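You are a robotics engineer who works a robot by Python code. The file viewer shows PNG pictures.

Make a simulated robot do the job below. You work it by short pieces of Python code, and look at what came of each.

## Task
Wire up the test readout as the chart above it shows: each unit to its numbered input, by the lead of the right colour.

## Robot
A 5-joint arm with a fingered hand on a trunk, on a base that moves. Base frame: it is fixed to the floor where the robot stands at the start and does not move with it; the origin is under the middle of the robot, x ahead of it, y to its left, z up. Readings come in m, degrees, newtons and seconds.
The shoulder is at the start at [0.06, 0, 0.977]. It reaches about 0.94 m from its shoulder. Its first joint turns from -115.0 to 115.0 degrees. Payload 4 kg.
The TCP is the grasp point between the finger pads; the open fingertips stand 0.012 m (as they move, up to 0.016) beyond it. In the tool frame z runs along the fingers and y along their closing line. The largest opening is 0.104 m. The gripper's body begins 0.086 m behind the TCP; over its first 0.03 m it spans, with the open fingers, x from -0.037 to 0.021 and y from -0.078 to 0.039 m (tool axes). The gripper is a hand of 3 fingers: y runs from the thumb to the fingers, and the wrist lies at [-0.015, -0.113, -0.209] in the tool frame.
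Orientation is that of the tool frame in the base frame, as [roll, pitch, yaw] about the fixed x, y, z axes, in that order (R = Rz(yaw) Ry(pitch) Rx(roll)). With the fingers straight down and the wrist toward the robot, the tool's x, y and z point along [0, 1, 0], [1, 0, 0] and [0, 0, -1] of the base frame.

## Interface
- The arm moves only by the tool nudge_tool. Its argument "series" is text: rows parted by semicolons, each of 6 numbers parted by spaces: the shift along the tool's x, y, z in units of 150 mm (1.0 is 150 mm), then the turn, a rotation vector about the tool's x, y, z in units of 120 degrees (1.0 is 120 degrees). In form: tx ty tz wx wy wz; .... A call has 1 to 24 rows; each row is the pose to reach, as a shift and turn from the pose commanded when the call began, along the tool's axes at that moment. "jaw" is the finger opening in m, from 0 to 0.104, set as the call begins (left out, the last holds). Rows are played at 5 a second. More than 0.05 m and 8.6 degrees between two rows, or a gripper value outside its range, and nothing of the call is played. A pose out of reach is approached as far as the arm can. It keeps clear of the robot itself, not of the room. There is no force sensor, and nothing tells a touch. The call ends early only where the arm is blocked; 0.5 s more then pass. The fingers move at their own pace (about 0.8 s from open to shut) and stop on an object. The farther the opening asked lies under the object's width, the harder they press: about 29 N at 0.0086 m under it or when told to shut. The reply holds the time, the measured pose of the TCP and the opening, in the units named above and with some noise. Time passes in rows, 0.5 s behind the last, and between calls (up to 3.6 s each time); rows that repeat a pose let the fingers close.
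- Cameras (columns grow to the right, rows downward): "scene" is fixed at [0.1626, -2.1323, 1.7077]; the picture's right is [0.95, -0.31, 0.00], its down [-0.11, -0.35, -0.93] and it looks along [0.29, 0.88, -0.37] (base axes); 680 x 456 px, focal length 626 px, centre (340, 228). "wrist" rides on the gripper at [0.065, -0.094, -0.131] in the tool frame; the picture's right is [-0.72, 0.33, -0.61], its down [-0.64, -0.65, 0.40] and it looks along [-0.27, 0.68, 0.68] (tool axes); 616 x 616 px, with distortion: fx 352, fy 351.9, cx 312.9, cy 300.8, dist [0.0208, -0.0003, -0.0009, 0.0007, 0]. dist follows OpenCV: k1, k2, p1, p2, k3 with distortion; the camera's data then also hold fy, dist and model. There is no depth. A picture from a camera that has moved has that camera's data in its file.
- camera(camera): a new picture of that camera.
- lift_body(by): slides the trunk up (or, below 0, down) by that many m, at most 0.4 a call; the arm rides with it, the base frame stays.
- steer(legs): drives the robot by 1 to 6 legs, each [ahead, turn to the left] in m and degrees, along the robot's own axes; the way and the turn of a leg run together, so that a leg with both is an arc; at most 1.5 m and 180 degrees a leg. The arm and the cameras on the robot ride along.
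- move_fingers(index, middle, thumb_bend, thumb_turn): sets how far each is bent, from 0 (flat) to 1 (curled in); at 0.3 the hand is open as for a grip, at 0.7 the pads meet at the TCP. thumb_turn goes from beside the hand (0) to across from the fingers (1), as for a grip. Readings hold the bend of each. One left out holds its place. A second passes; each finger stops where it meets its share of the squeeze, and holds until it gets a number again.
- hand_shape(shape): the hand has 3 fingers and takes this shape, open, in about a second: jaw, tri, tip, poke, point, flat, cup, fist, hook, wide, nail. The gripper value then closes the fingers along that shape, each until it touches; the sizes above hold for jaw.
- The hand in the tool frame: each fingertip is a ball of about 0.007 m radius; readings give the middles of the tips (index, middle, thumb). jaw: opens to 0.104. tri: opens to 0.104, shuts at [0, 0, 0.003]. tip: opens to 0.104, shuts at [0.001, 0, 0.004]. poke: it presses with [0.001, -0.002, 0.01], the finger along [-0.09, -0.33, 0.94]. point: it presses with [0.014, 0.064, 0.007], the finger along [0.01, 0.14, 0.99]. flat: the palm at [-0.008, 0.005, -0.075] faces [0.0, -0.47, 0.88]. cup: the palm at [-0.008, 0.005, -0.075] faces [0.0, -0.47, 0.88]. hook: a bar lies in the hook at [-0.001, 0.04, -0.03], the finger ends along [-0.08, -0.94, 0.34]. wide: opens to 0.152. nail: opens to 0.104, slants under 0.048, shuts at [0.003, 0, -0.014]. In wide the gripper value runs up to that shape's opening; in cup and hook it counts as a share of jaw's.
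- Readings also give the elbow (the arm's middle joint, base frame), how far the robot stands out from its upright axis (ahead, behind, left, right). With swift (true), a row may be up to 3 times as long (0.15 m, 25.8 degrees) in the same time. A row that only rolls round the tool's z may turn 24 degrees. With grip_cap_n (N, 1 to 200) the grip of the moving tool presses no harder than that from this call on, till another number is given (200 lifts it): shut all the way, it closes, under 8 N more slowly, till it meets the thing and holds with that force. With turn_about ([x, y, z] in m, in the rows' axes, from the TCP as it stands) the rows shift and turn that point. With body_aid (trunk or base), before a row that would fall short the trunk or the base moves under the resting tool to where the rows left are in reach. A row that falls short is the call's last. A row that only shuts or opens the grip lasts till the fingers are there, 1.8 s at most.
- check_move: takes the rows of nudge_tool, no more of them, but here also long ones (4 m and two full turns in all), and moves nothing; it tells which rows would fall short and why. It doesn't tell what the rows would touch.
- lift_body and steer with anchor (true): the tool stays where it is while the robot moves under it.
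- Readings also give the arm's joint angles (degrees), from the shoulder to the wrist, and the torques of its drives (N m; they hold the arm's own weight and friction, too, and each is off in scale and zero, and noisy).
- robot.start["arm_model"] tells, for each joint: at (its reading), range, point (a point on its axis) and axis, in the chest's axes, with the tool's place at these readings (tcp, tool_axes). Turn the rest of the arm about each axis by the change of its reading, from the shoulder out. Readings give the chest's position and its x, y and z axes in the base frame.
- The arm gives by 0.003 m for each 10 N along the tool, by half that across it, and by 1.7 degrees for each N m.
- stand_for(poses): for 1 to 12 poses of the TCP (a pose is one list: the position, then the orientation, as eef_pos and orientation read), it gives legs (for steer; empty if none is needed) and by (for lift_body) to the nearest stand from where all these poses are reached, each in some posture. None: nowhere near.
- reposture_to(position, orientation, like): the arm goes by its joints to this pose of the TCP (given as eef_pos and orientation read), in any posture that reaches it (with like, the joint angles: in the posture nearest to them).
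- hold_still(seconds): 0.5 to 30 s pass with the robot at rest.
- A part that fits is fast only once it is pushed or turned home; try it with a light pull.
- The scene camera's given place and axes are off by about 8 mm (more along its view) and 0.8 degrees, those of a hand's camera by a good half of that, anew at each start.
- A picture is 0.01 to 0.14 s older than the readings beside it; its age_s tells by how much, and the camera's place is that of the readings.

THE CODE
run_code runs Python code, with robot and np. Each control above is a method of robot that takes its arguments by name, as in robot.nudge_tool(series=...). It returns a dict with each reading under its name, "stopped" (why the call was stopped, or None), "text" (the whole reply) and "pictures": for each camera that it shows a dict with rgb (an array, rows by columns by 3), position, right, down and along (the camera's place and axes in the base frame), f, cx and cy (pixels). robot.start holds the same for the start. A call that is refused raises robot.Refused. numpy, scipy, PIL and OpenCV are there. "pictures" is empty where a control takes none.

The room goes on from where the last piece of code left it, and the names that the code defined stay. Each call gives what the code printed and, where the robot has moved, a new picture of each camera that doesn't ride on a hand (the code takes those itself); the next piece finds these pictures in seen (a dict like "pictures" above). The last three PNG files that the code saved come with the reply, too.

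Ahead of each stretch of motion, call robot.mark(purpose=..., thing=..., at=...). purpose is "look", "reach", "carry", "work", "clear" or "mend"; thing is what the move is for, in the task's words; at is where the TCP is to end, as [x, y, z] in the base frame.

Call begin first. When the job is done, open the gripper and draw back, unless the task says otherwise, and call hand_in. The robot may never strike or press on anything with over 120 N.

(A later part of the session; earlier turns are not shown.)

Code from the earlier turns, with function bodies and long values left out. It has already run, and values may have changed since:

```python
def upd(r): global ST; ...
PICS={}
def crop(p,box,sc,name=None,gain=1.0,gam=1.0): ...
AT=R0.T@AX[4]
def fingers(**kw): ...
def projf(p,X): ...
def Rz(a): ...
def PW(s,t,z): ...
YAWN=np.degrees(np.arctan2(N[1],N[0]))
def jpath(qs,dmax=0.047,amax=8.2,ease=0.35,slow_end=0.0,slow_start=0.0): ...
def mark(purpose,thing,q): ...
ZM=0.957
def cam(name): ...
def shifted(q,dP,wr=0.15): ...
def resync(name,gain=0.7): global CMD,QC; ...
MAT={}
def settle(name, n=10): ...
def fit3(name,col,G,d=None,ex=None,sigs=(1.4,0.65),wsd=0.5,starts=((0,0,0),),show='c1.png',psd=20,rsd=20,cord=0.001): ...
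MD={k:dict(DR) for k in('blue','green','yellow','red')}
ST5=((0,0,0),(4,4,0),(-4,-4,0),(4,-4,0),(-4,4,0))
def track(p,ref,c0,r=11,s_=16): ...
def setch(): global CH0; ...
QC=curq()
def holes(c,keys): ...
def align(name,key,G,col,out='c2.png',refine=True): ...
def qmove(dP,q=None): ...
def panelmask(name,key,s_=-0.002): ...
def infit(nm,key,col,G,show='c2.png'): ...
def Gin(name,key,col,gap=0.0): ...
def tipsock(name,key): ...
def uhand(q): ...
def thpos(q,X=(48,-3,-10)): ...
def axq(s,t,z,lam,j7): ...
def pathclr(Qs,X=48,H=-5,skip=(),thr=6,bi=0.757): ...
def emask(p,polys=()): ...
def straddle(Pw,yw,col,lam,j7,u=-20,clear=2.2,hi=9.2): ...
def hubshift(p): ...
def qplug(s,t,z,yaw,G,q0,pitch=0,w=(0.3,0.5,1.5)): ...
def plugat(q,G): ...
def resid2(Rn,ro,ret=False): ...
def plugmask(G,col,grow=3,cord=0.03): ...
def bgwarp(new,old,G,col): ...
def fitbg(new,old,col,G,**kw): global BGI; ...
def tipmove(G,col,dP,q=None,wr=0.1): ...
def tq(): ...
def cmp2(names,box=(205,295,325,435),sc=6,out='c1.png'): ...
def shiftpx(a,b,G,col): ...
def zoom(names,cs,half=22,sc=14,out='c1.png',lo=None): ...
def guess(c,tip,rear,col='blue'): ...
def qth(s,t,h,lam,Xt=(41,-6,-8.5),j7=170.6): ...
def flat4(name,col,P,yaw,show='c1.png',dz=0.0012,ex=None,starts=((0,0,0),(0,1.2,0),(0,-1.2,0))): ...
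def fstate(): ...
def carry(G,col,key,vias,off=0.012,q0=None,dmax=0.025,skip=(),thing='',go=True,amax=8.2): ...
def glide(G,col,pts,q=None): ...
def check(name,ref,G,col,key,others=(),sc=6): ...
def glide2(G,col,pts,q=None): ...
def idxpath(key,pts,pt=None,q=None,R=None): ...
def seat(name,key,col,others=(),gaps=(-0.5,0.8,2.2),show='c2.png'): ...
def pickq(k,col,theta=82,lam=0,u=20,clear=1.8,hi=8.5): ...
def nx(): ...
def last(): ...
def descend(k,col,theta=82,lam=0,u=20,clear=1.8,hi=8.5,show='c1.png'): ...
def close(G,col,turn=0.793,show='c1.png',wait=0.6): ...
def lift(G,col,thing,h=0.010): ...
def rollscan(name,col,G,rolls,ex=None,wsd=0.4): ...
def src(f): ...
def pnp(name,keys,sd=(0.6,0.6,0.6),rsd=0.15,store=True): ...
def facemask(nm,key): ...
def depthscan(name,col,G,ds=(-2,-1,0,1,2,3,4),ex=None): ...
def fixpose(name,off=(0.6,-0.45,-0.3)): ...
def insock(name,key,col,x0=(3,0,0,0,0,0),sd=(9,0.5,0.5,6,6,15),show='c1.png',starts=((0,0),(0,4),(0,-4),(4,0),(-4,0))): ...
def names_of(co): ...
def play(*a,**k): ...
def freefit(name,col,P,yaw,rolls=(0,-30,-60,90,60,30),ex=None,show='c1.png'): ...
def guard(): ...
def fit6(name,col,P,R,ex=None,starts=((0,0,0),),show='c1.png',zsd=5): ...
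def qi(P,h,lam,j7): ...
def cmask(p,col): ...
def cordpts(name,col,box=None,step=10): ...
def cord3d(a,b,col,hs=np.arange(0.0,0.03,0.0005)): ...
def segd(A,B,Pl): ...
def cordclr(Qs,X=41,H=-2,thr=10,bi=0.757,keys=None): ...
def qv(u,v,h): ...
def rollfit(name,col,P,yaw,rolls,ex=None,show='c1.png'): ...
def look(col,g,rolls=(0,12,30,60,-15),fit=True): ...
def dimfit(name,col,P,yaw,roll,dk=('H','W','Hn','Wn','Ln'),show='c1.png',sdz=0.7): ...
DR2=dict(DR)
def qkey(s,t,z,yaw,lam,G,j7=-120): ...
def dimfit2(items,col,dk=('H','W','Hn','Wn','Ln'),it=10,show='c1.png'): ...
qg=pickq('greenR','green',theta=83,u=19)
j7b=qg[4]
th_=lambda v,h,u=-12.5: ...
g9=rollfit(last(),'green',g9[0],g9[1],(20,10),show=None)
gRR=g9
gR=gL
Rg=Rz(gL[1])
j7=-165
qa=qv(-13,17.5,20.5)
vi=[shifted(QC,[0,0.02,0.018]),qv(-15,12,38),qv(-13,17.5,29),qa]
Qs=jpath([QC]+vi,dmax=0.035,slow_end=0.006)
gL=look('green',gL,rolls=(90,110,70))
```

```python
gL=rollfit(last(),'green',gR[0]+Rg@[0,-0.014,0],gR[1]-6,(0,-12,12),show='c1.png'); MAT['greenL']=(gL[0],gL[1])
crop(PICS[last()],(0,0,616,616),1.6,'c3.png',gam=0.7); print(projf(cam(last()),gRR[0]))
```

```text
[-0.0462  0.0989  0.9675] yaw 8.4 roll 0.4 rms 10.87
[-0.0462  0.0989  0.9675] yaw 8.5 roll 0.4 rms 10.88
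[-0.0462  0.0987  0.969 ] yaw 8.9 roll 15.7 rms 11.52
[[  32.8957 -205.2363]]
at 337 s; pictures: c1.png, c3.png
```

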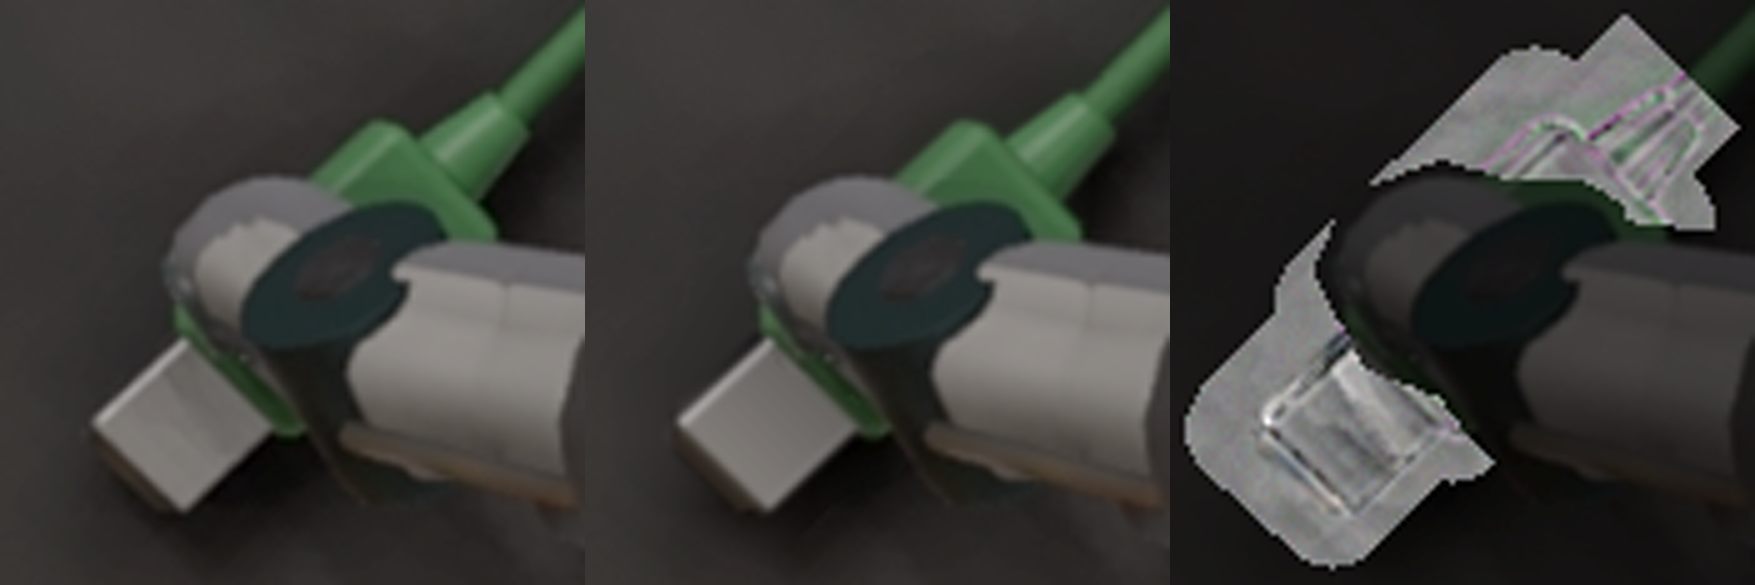

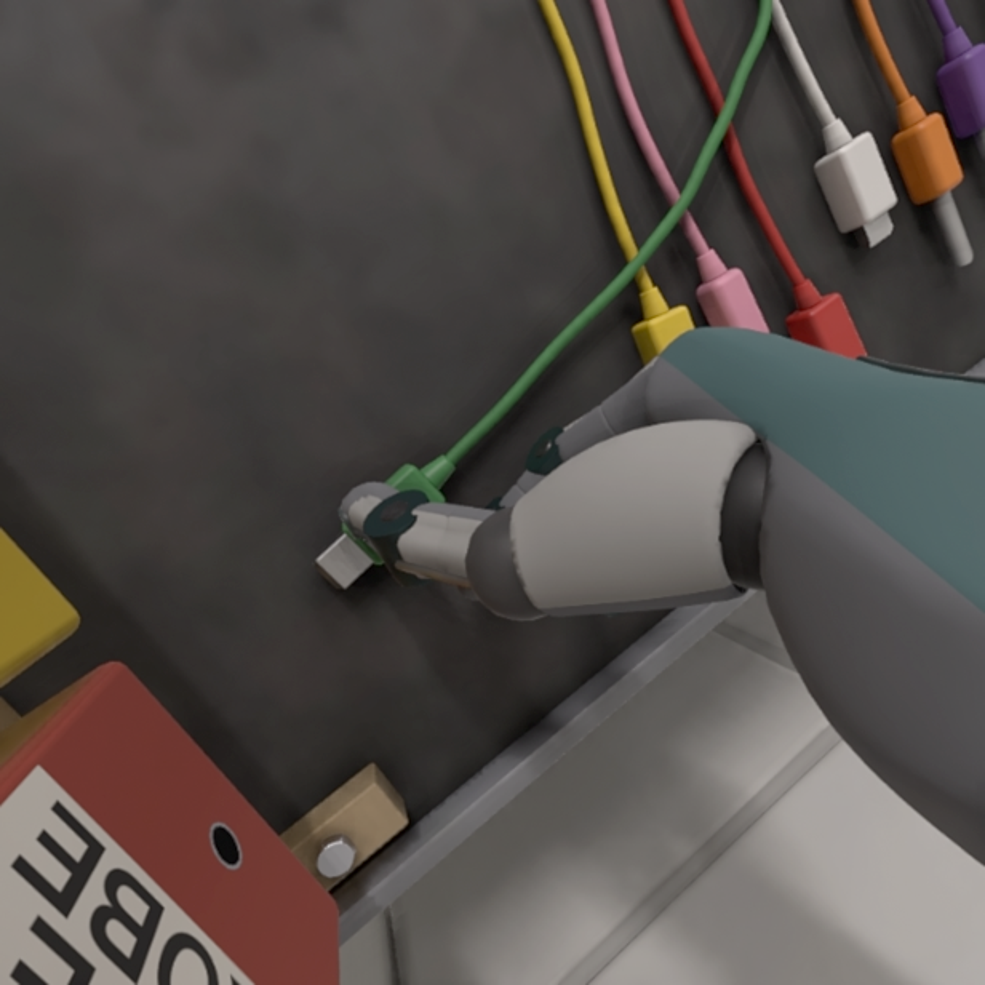

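```python
MAT['greenR']=(gRR[0]+Rz(gRR[1])@[0,0.002,0],gRR[1]); qg=pickq('greenR','green',theta=83,u=19); qa=shifted(qg,[0,0,0.016]); print(qg.round(1))
Qs=jpath([QC,shifted(QC,[-0.006,-0.02,0.016]),shifted(qg,[0,0.02,0.026]),qa],dmax=0.04,slow_end=0.008); print(len(Qs),pathclr(Qs,41,-5,thr=10))
mark('reach','green lead, right plug',qg); play(Qs); g9=look('green',(MAT['greenR'][0],gRR[1],0),rolls=(0,15,-12))
```

```text
[ -13.4   45.3   98.7   36.  -163.9]
8 [(5.1, 'idx1', 'greenR', 7), (6.3, 'th1', 'greenR', 6), (7.7, 'idx2', 'greenR', 7)]
t 339.1 rows 8 stopped None | err mm [-2.  -0.1 -0.5] deg [ 0.11 -0.28  0.41] | q [ -13.4   42.9   99.8   37.  -164.3] gap 0.0212
w181 t None [  1.2  -20.55  -5.81  -0.21  -0.16] ([0.75, 1.0, 0.72, 0.76], [[5.0, -1.0, -5.9], [41.1, -4.8, -8.5]]) [41.4 -5.3]
[-0.1065 -0.1039  0.9693] yaw 4.5 roll 18.9 rms 11.31
[-0.1066 -0.1039  0.9693] yaw 4.5 roll 18.8 rms 11.32
[-0.1069 -0.1047  0.9706] yaw 3.5 roll -48.1 rms 12.26
moved [-0.9 -1.9  9.4]
index rel [-19.5  18.6  24.1] by reading [-19.4  18.8  24.5] thumb [-20.  -17.5  27. ] cmd [-18.1  18.   24.5]
at 339 s; pictures: scene, c2.png, c1.png
```

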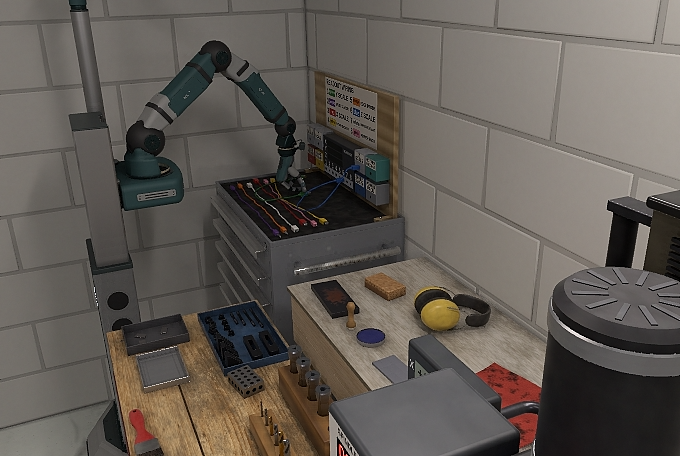

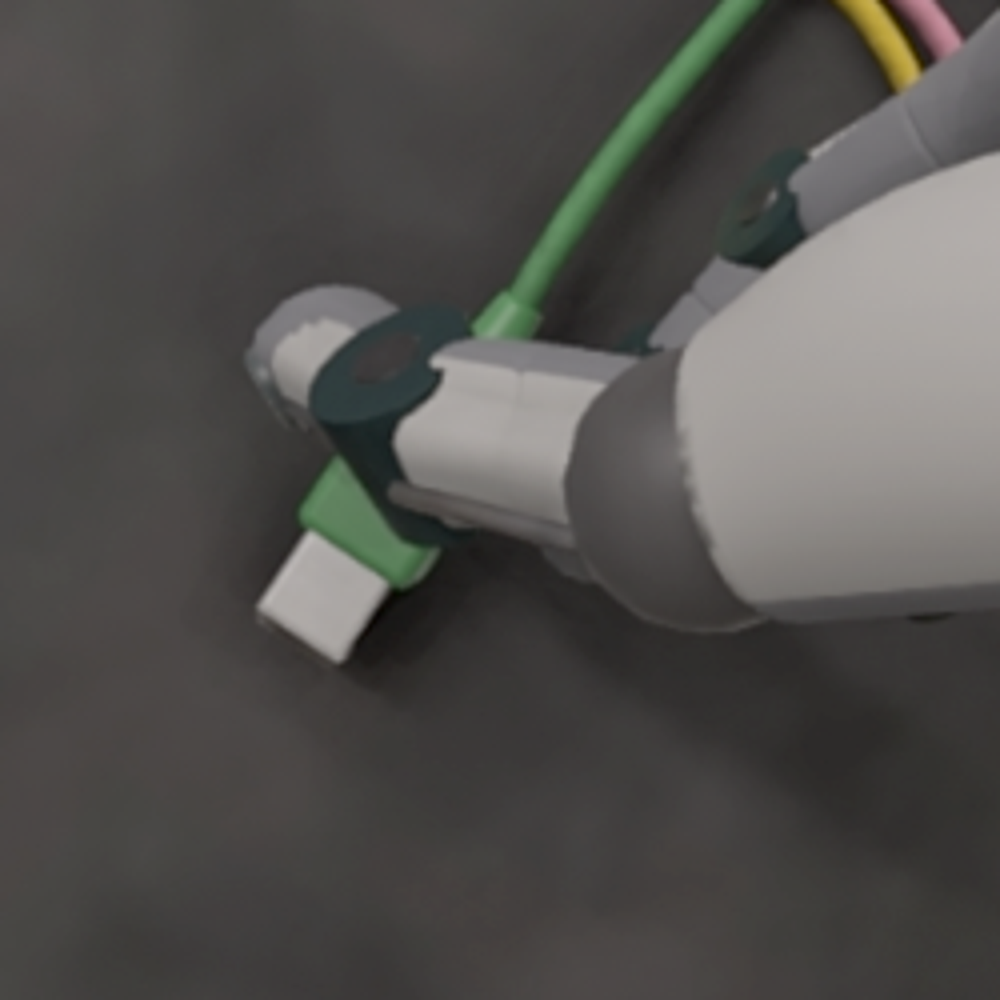

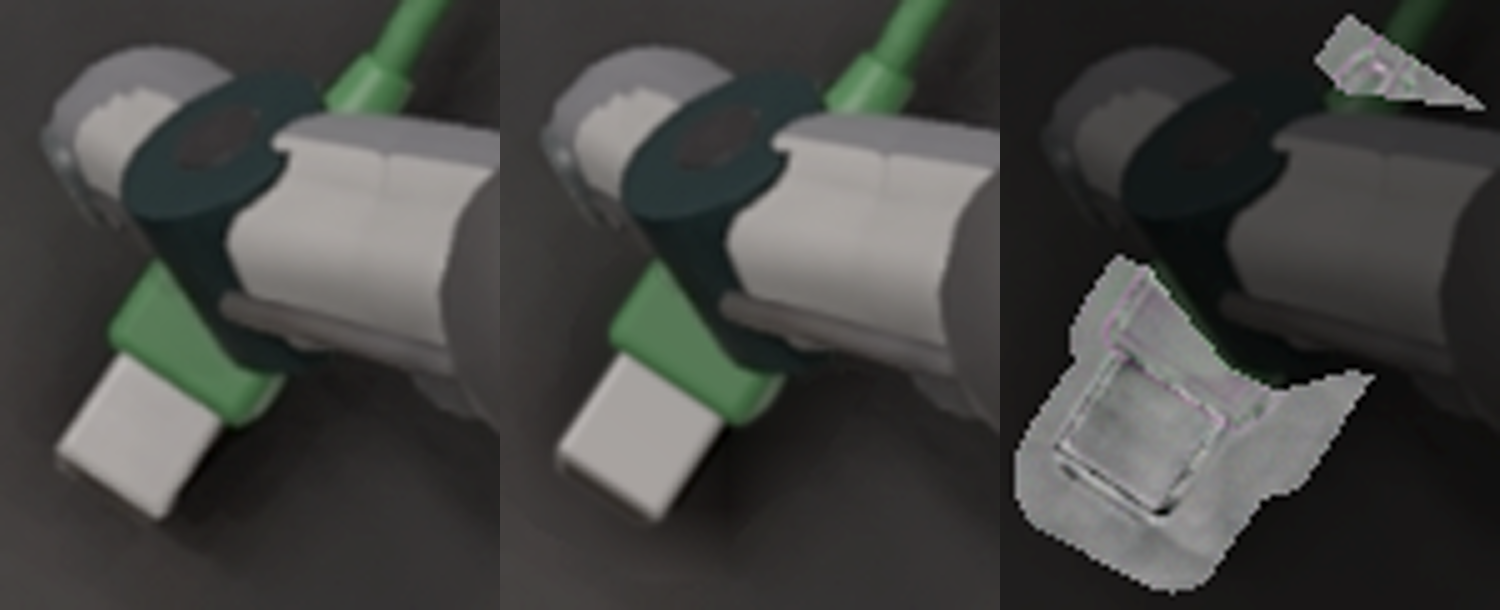

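```python
resync(last()); gR=(g9[0]+Rz(g9[1])@[0,0.002,0],g9[1],0); Rg=Rz(gR[1]); j7=QC[4]
Qs=[qv(-15.5,v,h) for v,h in ((9,27),(0,27),(-2,25),(-1.3,22.6),(1.2,21),(3.5,19.2),(6.5,19.4),(10,19.7))]; print(cordclr(Qs,41,-5,thr=15))
mark('mend','green lead, right plug',Qs[-1]); play(Qs); upd(robot.hold_still(seconds=1.0))
g8=look('green',(gR[0]+Rg@[0,0.002,0],gR[1],0),rolls=(-25,-10,0))
```

```text
[]
t 341.2 rows 8 stopped None | err mm [-0.2 -0.8  0.4] deg [-0.11  0.29 -0.25] | q [ -12.7   44.1   98.3   37.9 -163.9] gap 0.0214
settled after 2
w182 t None [  0.62 -19.87  -5.22  -0.32  -0.21] ([0.75, 1.0, 0.72, 0.76], [[3.6, -2.0, -5.5], [41.1, -4.8, -8.5]]) [41.4 -5.4]
[-0.1062 -0.1004  0.9685] yaw 6.7 roll 10.4 rms 12.32
[-0.1062 -0.1004  0.9686] yaw 6.8 roll 10.8 rms 12.32
[-0.1066 -0.1016  0.9706] yaw 6.1 roll -45.5 rms 12.98
moved [ 0.6 -0.6  8.6]
index rel [-16.    8.3  20.2] by reading [-14.7   9.7  20.2] thumb [-18.6 -27.7  23.2] cmd [-15.8   9.2  19.7]
at 342 s; pictures: scene, c2.png, c1.png
```

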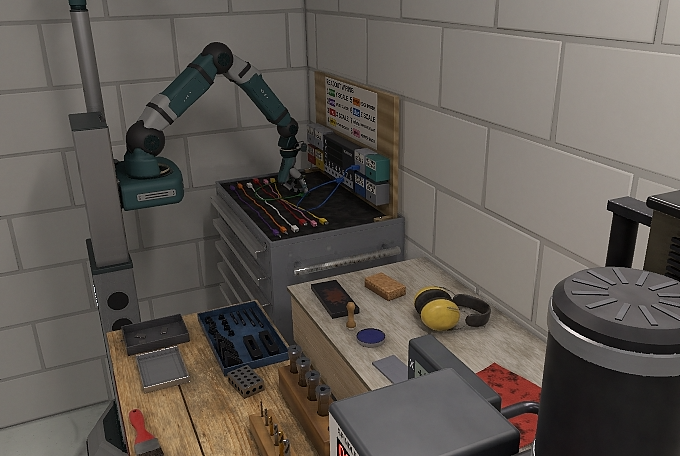

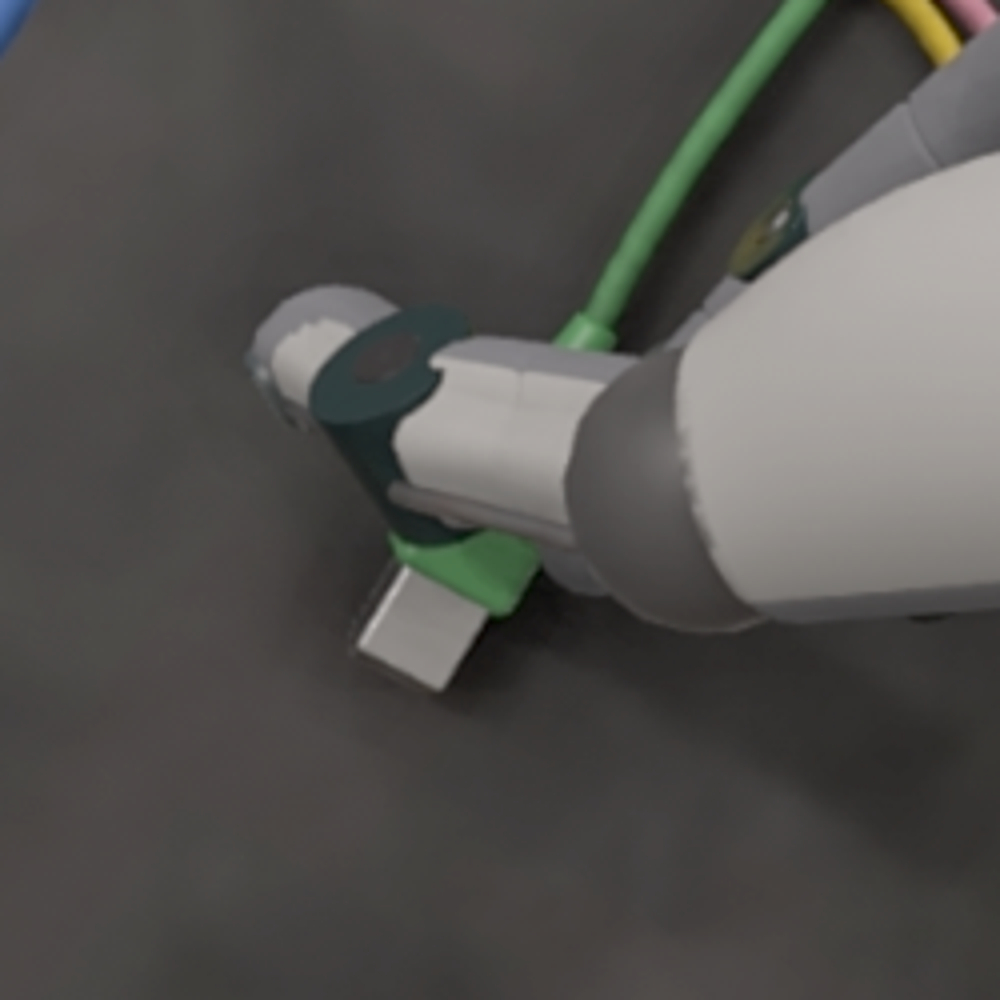

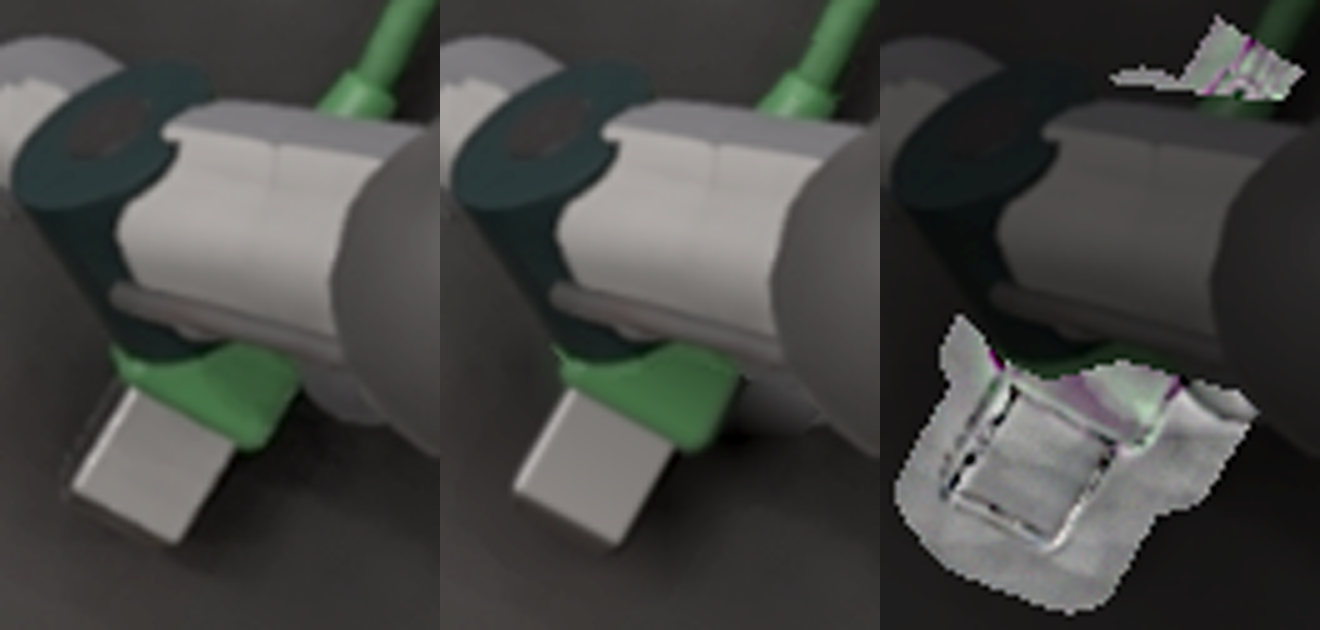

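```python
fingers(thumb_bend=0.702,thumb_turn=0.722)
gR=(g8[0],g8[1],0); Rg=Rz(gR[1]); j7=QC[4]-1
Qs=[qv(u,v,h) for u,v,h in ((-16,10.3,18.2),(-16.3,11.9,16.4),(-16.6,12.9,14.9),(-17,13.4,13.3),(-17.2,13.8,11.6),(-17.4,14.2,10.4),(-17.5,14.6,9.4))]
mark('reach','green lead, right plug',Qs[-1]); play(Qs)
g8=look('green',gR,rolls=(0,12,25))
```

```text
bend [0.76, 1.0, 0.7, 0.78] stopped None gap 0.015 
 tips tool [[5.6, -6.1, -4.8], [-10.1, -7.4, -57.3], [34.1, -9.9, -1.7]] 
 XHD [[5.6, -2.0, -7.5], [-10.1, 28.6, -50.2], [34.1, -6.9, -7.3]]
t 345.4 rows 7 stopped None | err mm [-0.1 -1.6  0.7] deg [-0.13  0.34  0.01] | q [ -13.1   45.2   98.5   36.7 -165.3] gap 0.016
settled after 2
w183 t None [  1.34 -20.38  -5.53  -0.28  -0.16] ([0.75, 1.0, 0.71, 0.77], [[6.0, -1.3, -5.2], [35.1, -7.2, -6.3]]) [36.5 -6.4]
[-0.1071 -0.1016  0.9677] yaw 7.4 roll 2.2 rms 11.07
[-0.1071 -0.1016  0.9677] yaw 7.4 roll 2.1 rms 11.07
[-0.1071 -0.1016  0.9677] yaw 7.4 roll 2.1 rms 11.08
moved [-1.  -1.1  7.8]
index rel [-16.4  15.2   9.5] by reading [-16.2  14.3   9.2] thumb [-14.9 -15.3  10.3] cmd [-16.3  15.8   9.4]
at 345 s; pictures: scene, c2.png, c1.png
```

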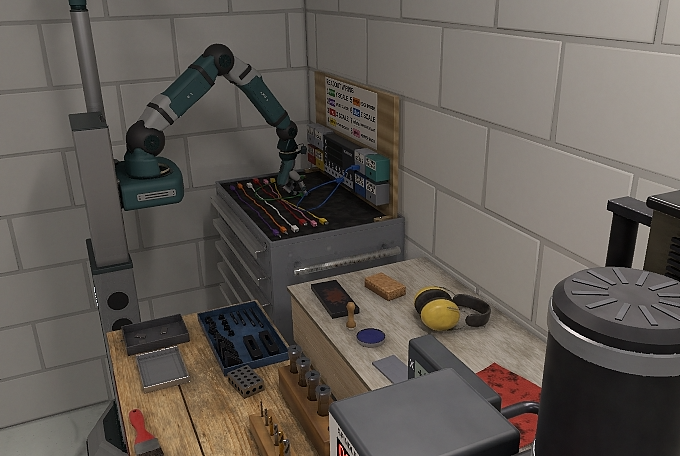

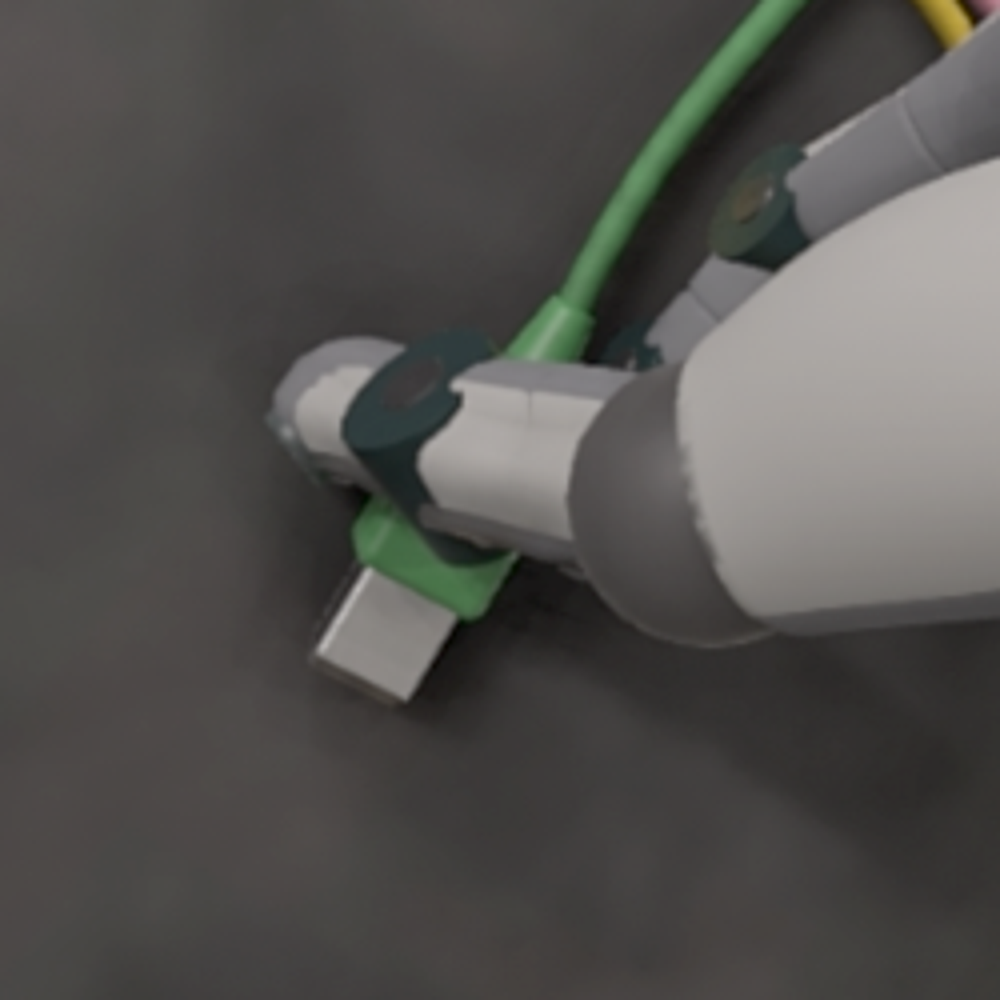

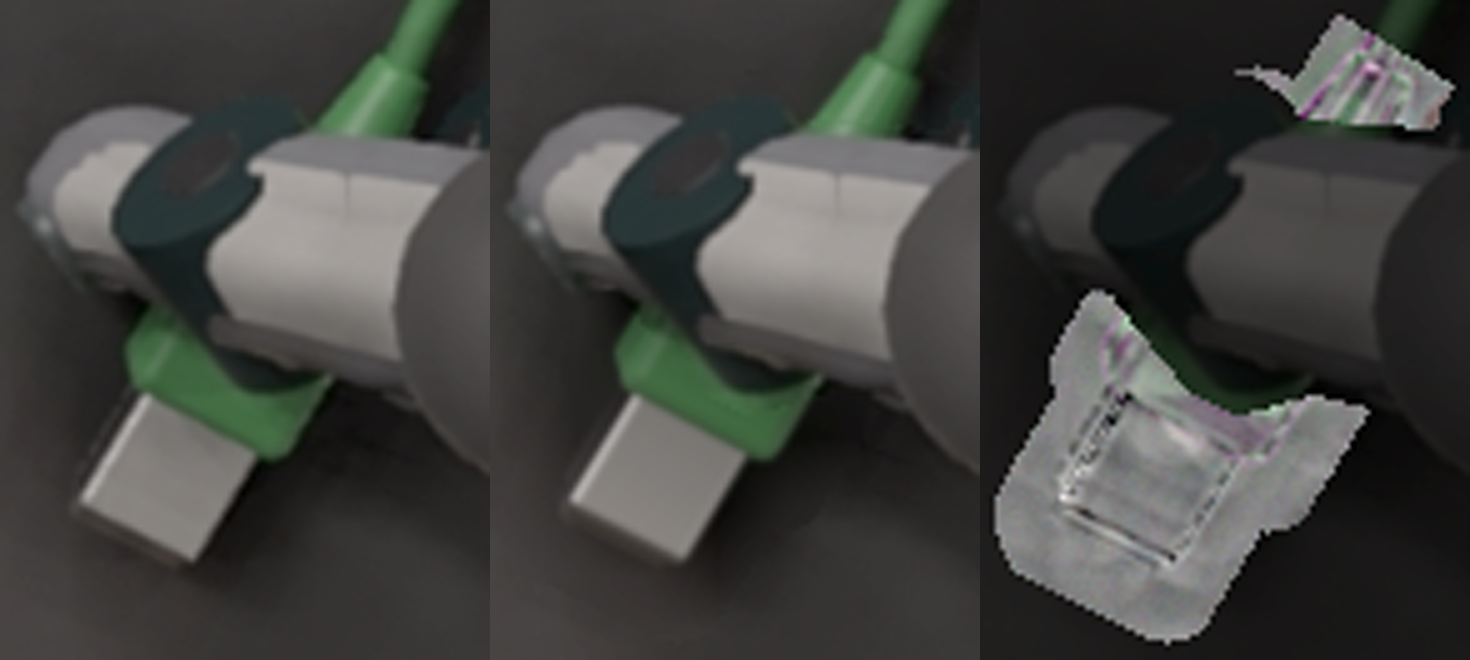

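```python
G,MAT['greenR']=flat4(last(),'green',g8[0],g8[1],show=None)
G=close(G,'green',turn=0.787)
```

```text
flat [-0.1071 -0.1016] yaw 7.3 moved [ 0.  -0.1] -0.1 rms 12.2
theta 81.1 nose down -0.4 left side down -0.0 front XHD [ 17.7 -19.6  -3.7] index [-16.3  14.4   1.6] thumb [-14.9 -15.3   2.7]
bend [0.75, 1.0, 0.69, 0.82] stopped None gap 0.0133 
 tips tool [[4.5, -4.4, -4.0], [-10.1, -7.4, -57.3], [32.6, -12.7, 1.4]] 
 XHD [[4.5, -1.1, -5.8], [-10.1, 28.6, -50.2], [32.6, -11.0, -6.5]]
([0.75, 1.0, 0.68, 0.81], [[4.7, -1.0, -5.9], [31.6, -7.3, -7.1]]) [  0.98 -19.92  -5.48  -0.2   -0.19]
hub [31.9 -7.4]
fit3 [ 1.8  0.4 -0.4  0.6 -1.1 11.5] sd [0.1 0.1 0.2 0.4 0.4 0.1] rms 12.29 [(np.float64(12.33), [1.8, 3.7, 12.7]), (np.float64(12.35), [1.6, 3.6, 12.8])]
theta 75.1 nose down -1.5 left side down -0.6 front XHD [ 13.3 -19.7  -3.7] index [-15.7  13.1   2.5] thumb [-16.6 -14.4   4. ]
at 347 s; pictures: scene, c1.png
```

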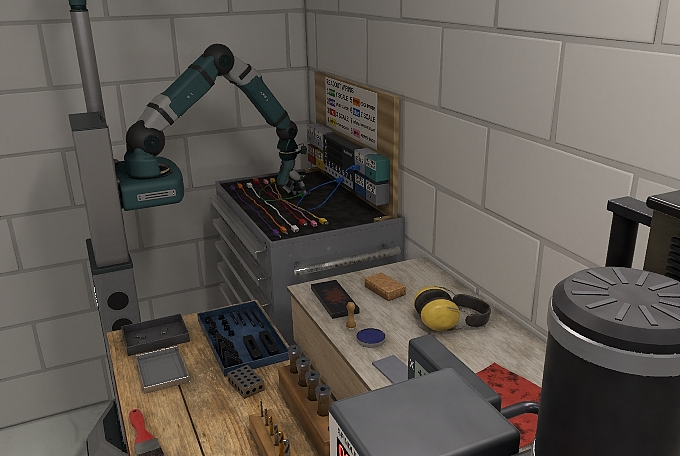

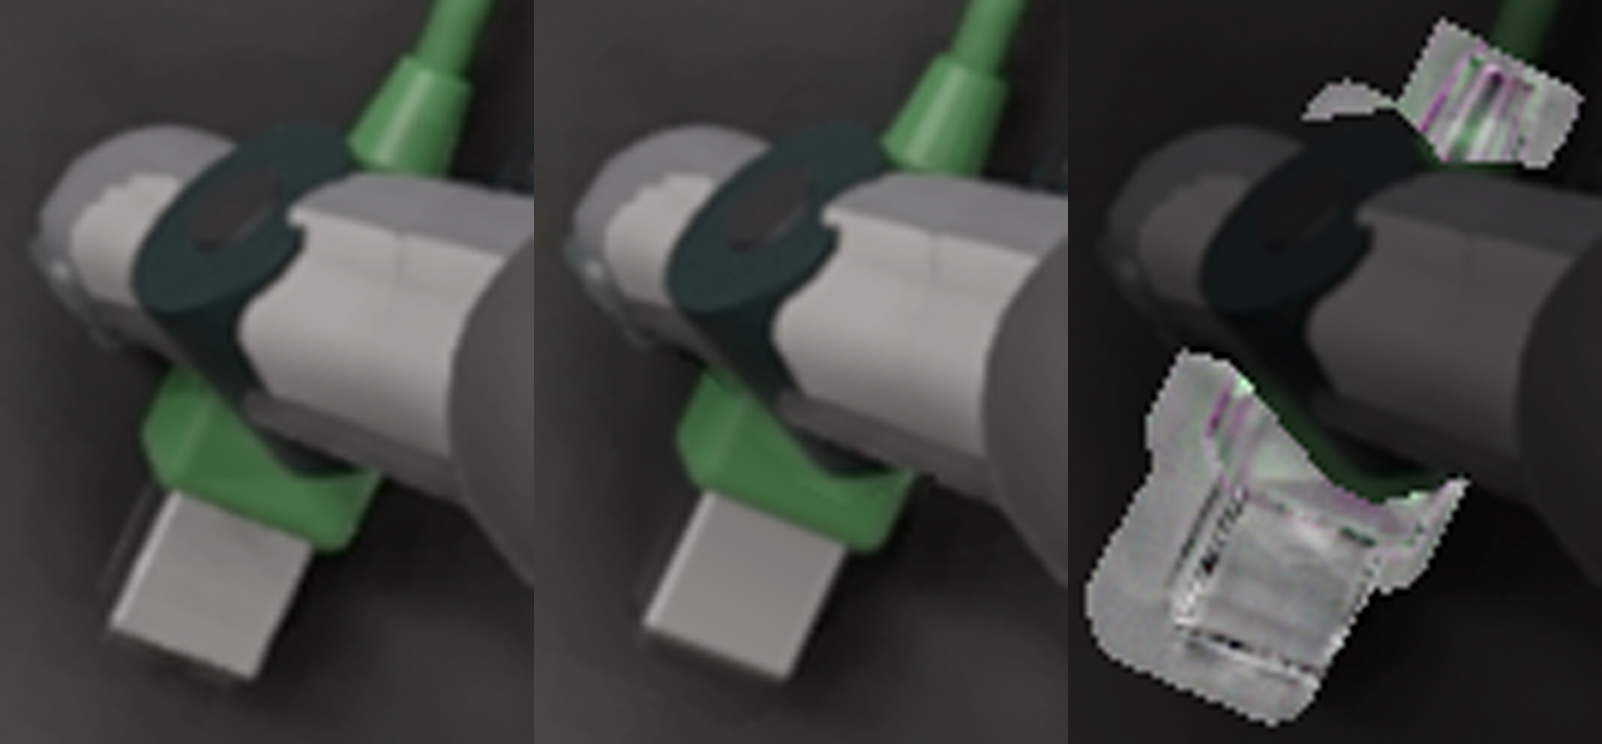

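```python
G=lift(G,'green','green lead, right plug')
```

```text
t 348.3 rows 4 stopped None | err mm [ 0.8 -1.  -0.1] deg [-0.11  0.29  0.01] | q [ -13.2   44.1   98.6   37.6 -165.2] gap 0.0132
([0.75, 1.0, 0.68, 0.81], [[4.7, -1.0, -5.9], [32.3, -5.8, -6.4]])
settled after 2
hub [32.6 -8. ] slip [[-0.4, 0.5], [-0.6, -0.9]]
fit3 [-0.5 -0.1 -0.  -2.   0.4 -2.5] sd [0.1 0.1 0.2 0.3 0.4 0.1] rms 12.42 [(np.float64(12.47), [-0.6, 5.5, -1.2]), (np.float64(12.58), [-6.3, -1.5, -2.6])]
theta 77.7 nose down -1.1 left side down 1.3 front XHD [ 14.3 -19.4  -3.6] index [-15.8  13.3   3. ] thumb [-17.  -14.7   2.8]
at 348 s; pictures: scene, c1.png, c2.png
```

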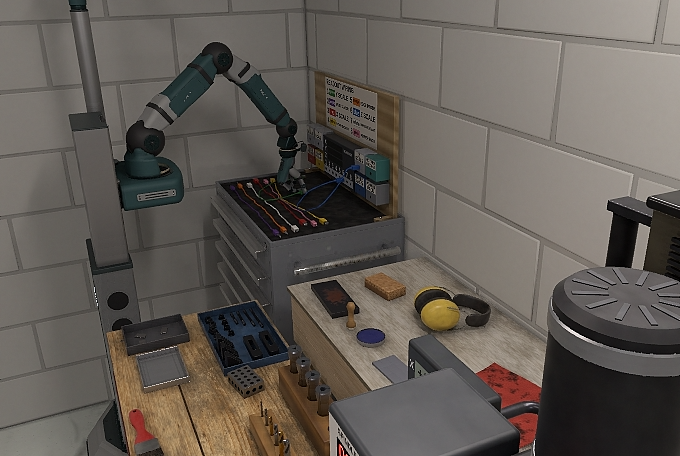

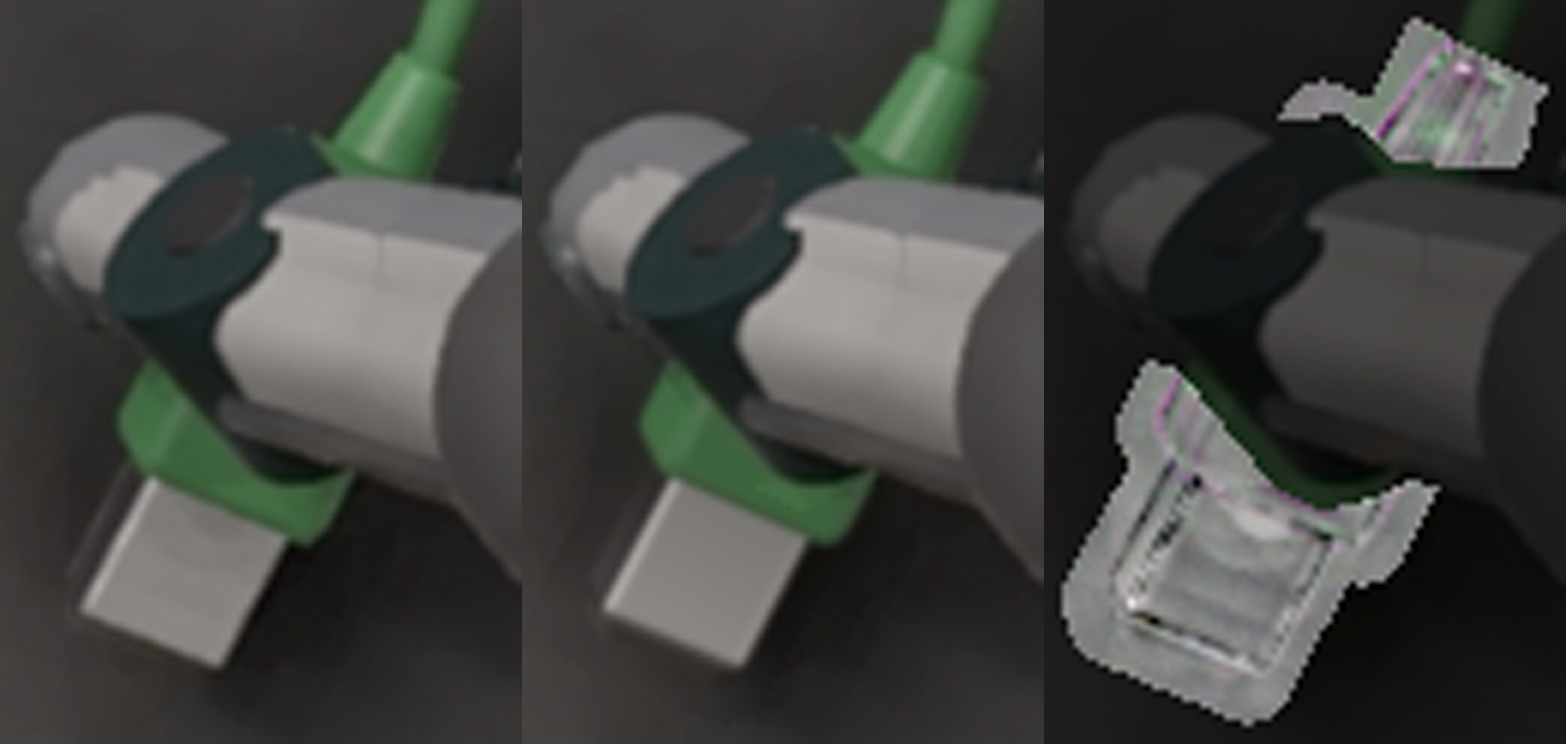

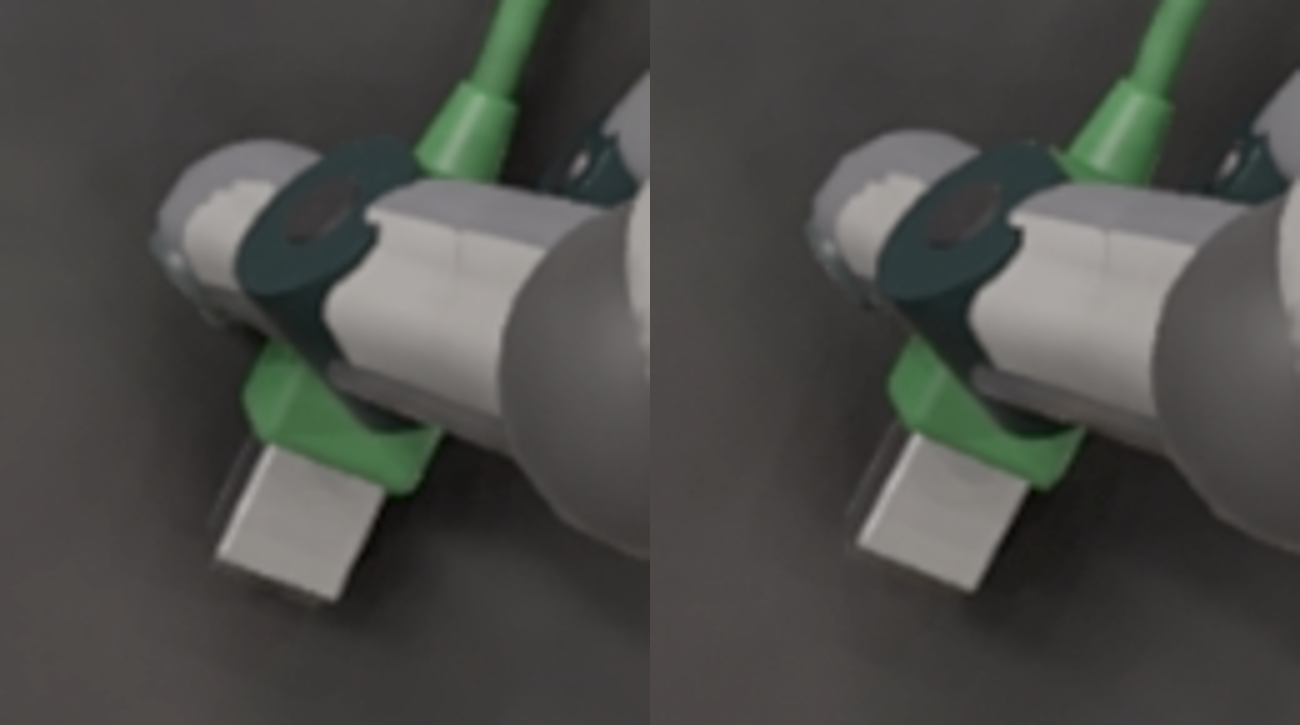

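```python
import time; t0=time.time()
its=[('w177',PW(-.1068,-.1036,ZM),YAWN+0.6,0),('w180',*MAT['greenL'],0),('w183',*MAT['greenR'],0)]
x_=dimfit2(its,'green',dk=('H','W','Hn','Wn','Ln','rn','rr','rb0','rb1'),it=6); print(time.time()-t0)
```

```text
rms 11.45 {'H': 11.83, 'W': 16.27, 'Hn': 6.98, 'Wn': 12.82, 'Ln': 12.64, 'rn': 1.27, 'rr': 2.11, 'rb0': 4.18, 'rb1': 2.98} [0.1 0.1 0. ]
39.01920175552368
at 348 s; pictures: c1.png
```

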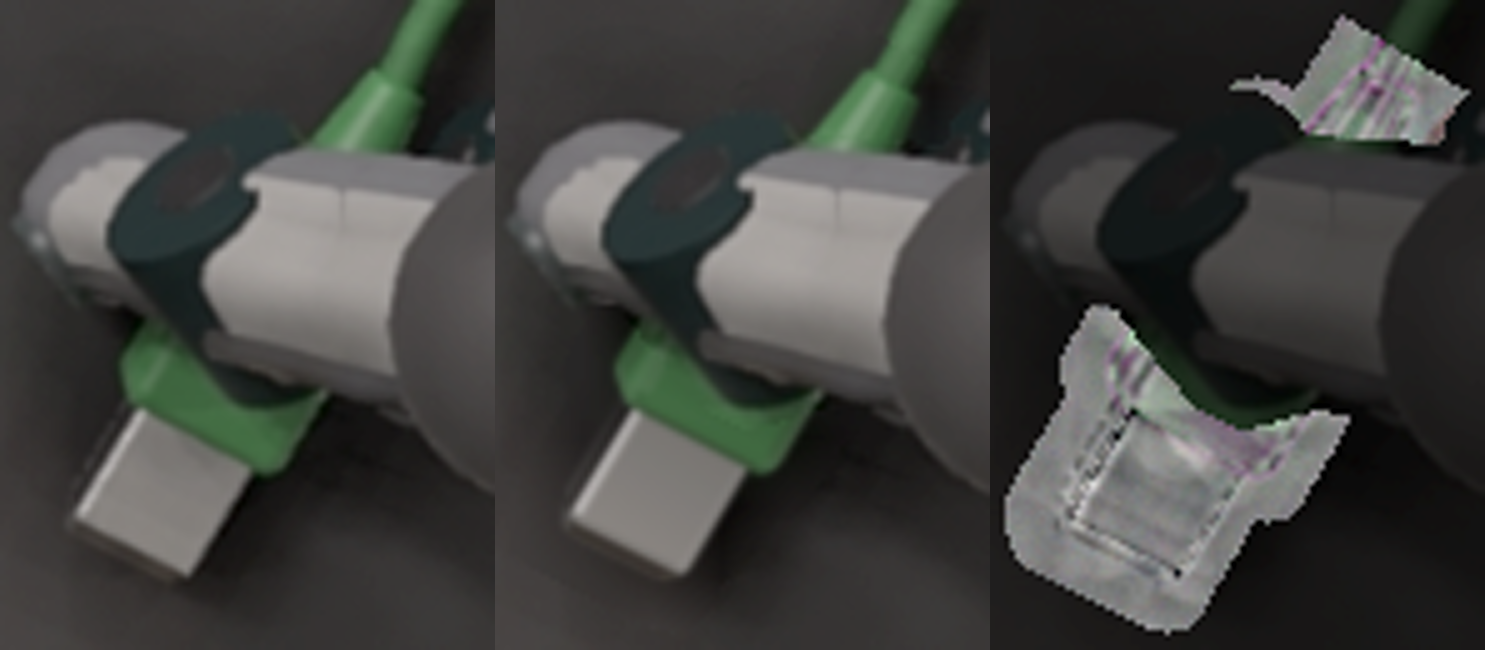

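```python
DR2.update(H=0.0122,Hn=0.0080,Wn=0.0126,Ln=0.0128,W=0.0162,rr=0.002,tp=0.0009,rb0=0.00415,rb1=0.003)
for k in ('blue','green','yellow','red'): MD[k]=dict(DR2)
G0_,_=flat4('w183','green',*MAT['greenR'],show=None); G1_=fit3('w184','green',(G[0]+(G0_[0]-G[0])@AT*AT,G[1]),starts=ST5[:3],show=None); G=fit3('w185','green',G1_,starts=ST5[:3],show=None)
MAT.pop('greenR'); Qs=carry(G,'green','i1',[(-.09,-.085,1.005,4),(-.055,-.045,1.028,1)],off=0.010,thing='green lead, right plug')
n=nx(); p=settle(n); pnp(n,['HND','i2','i3']); G=infit(n,'i1','green',G); crop(p,(100,200,500,600),2.5,'c1.png',gam=0.7);
```

```text
flat [-0.107  -0.1015] yaw 7.5 moved [0.1 0.2] 0.2 rms 12.2
theta 81.0 nose down -0.4 left side down -0.0 front XHD [ 17.5 -19.7  -3.4] index [-16.3  14.3   1.9] thumb [-15.  -15.4   3. ]
fit3 [ 0.5  0.1 -0.1 -0.9  2.1  3. ] sd [0.1 0.1 0.2 0.4 0.4 0.1] rms 12.33 [(np.float64(12.34), [-0.0, 3.5, 3.5]), (np.float64(12.45), [-3.5, -3.1, 2.3])]
theta 74.7 nose down 1.1 left side down 2.3 front XHD [ 13.2 -19.6  -2.6] index [-15.8  13.    3.5] thumb [-16.9 -14.7   3.6]
fit3 [-0.5 -0.2 -0.  -1.7  0.8 -2.2] sd [0.1 0.1 0.2 0.4 0.4 0.1] rms 12.32 [(np.float64(12.33), [-0.7, 1.5, -2.0]), (np.float64(12.5), [-4.0, -4.0, -2.9])]
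theta 76.9 nose down 1.8 left side down 4.0 front XHD [ 14.2 -19.4  -2.4] index [-15.8  13.1   4. ] thumb [-17.4 -14.8   2.4]
(-0.09, -0.085, 1.005, 4) [ -14.8   42.8   95.1   39.9 -156.1] [-3.6 -0.2 -0. ]
(-0.055, -0.045, 1.028, 1) [ -17.9   46.8   82.8   48.2 -150. ] [-3.4 -0.4 -0. ]
i1 [ -17.9   52.3   71.8   53.9 -148.9] [-3.4 -0.1 -0. ]
8 []
t 350.4 rows 8 stopped None | err mm [ 0.1 -1.3  0.7] deg [-0.1   0.2   0.12] | q [ -17.8   52.4   71.5   54.3 -149.1] gap 0.0132
([0.75, 1.0, 0.68, 0.81], [[4.7, -1.0, -5.9], [32.3, -5.8, -6.4]])
settled after 3
pnp [ 0.5  -0.19 -0.88 -0.02  0.04 -0.01] res px [-0.08  0.   -0.02 -0.09  0.05  0.09]
fit3 [ 0.1 -0.1 -0.2 -0.5 -1.6  0.2] sd [0.1 0.1 0.2 0.4 0.5 0.2] rms 12.80 []
theta 76.6 nose down 0.2 left side down 4.6 front XHD [ 14.1 -19.4  -2.7] index [-15.7  13.1   4.2] thumb [-17.5 -14.8   2.4]
tip - socket (s,t,z) mm [-9.  -1.1  0.5] plug ypr [ 0.4 -1.5 -4.1]
at 350 s; pictures: scene, c2.png, c1.png
```

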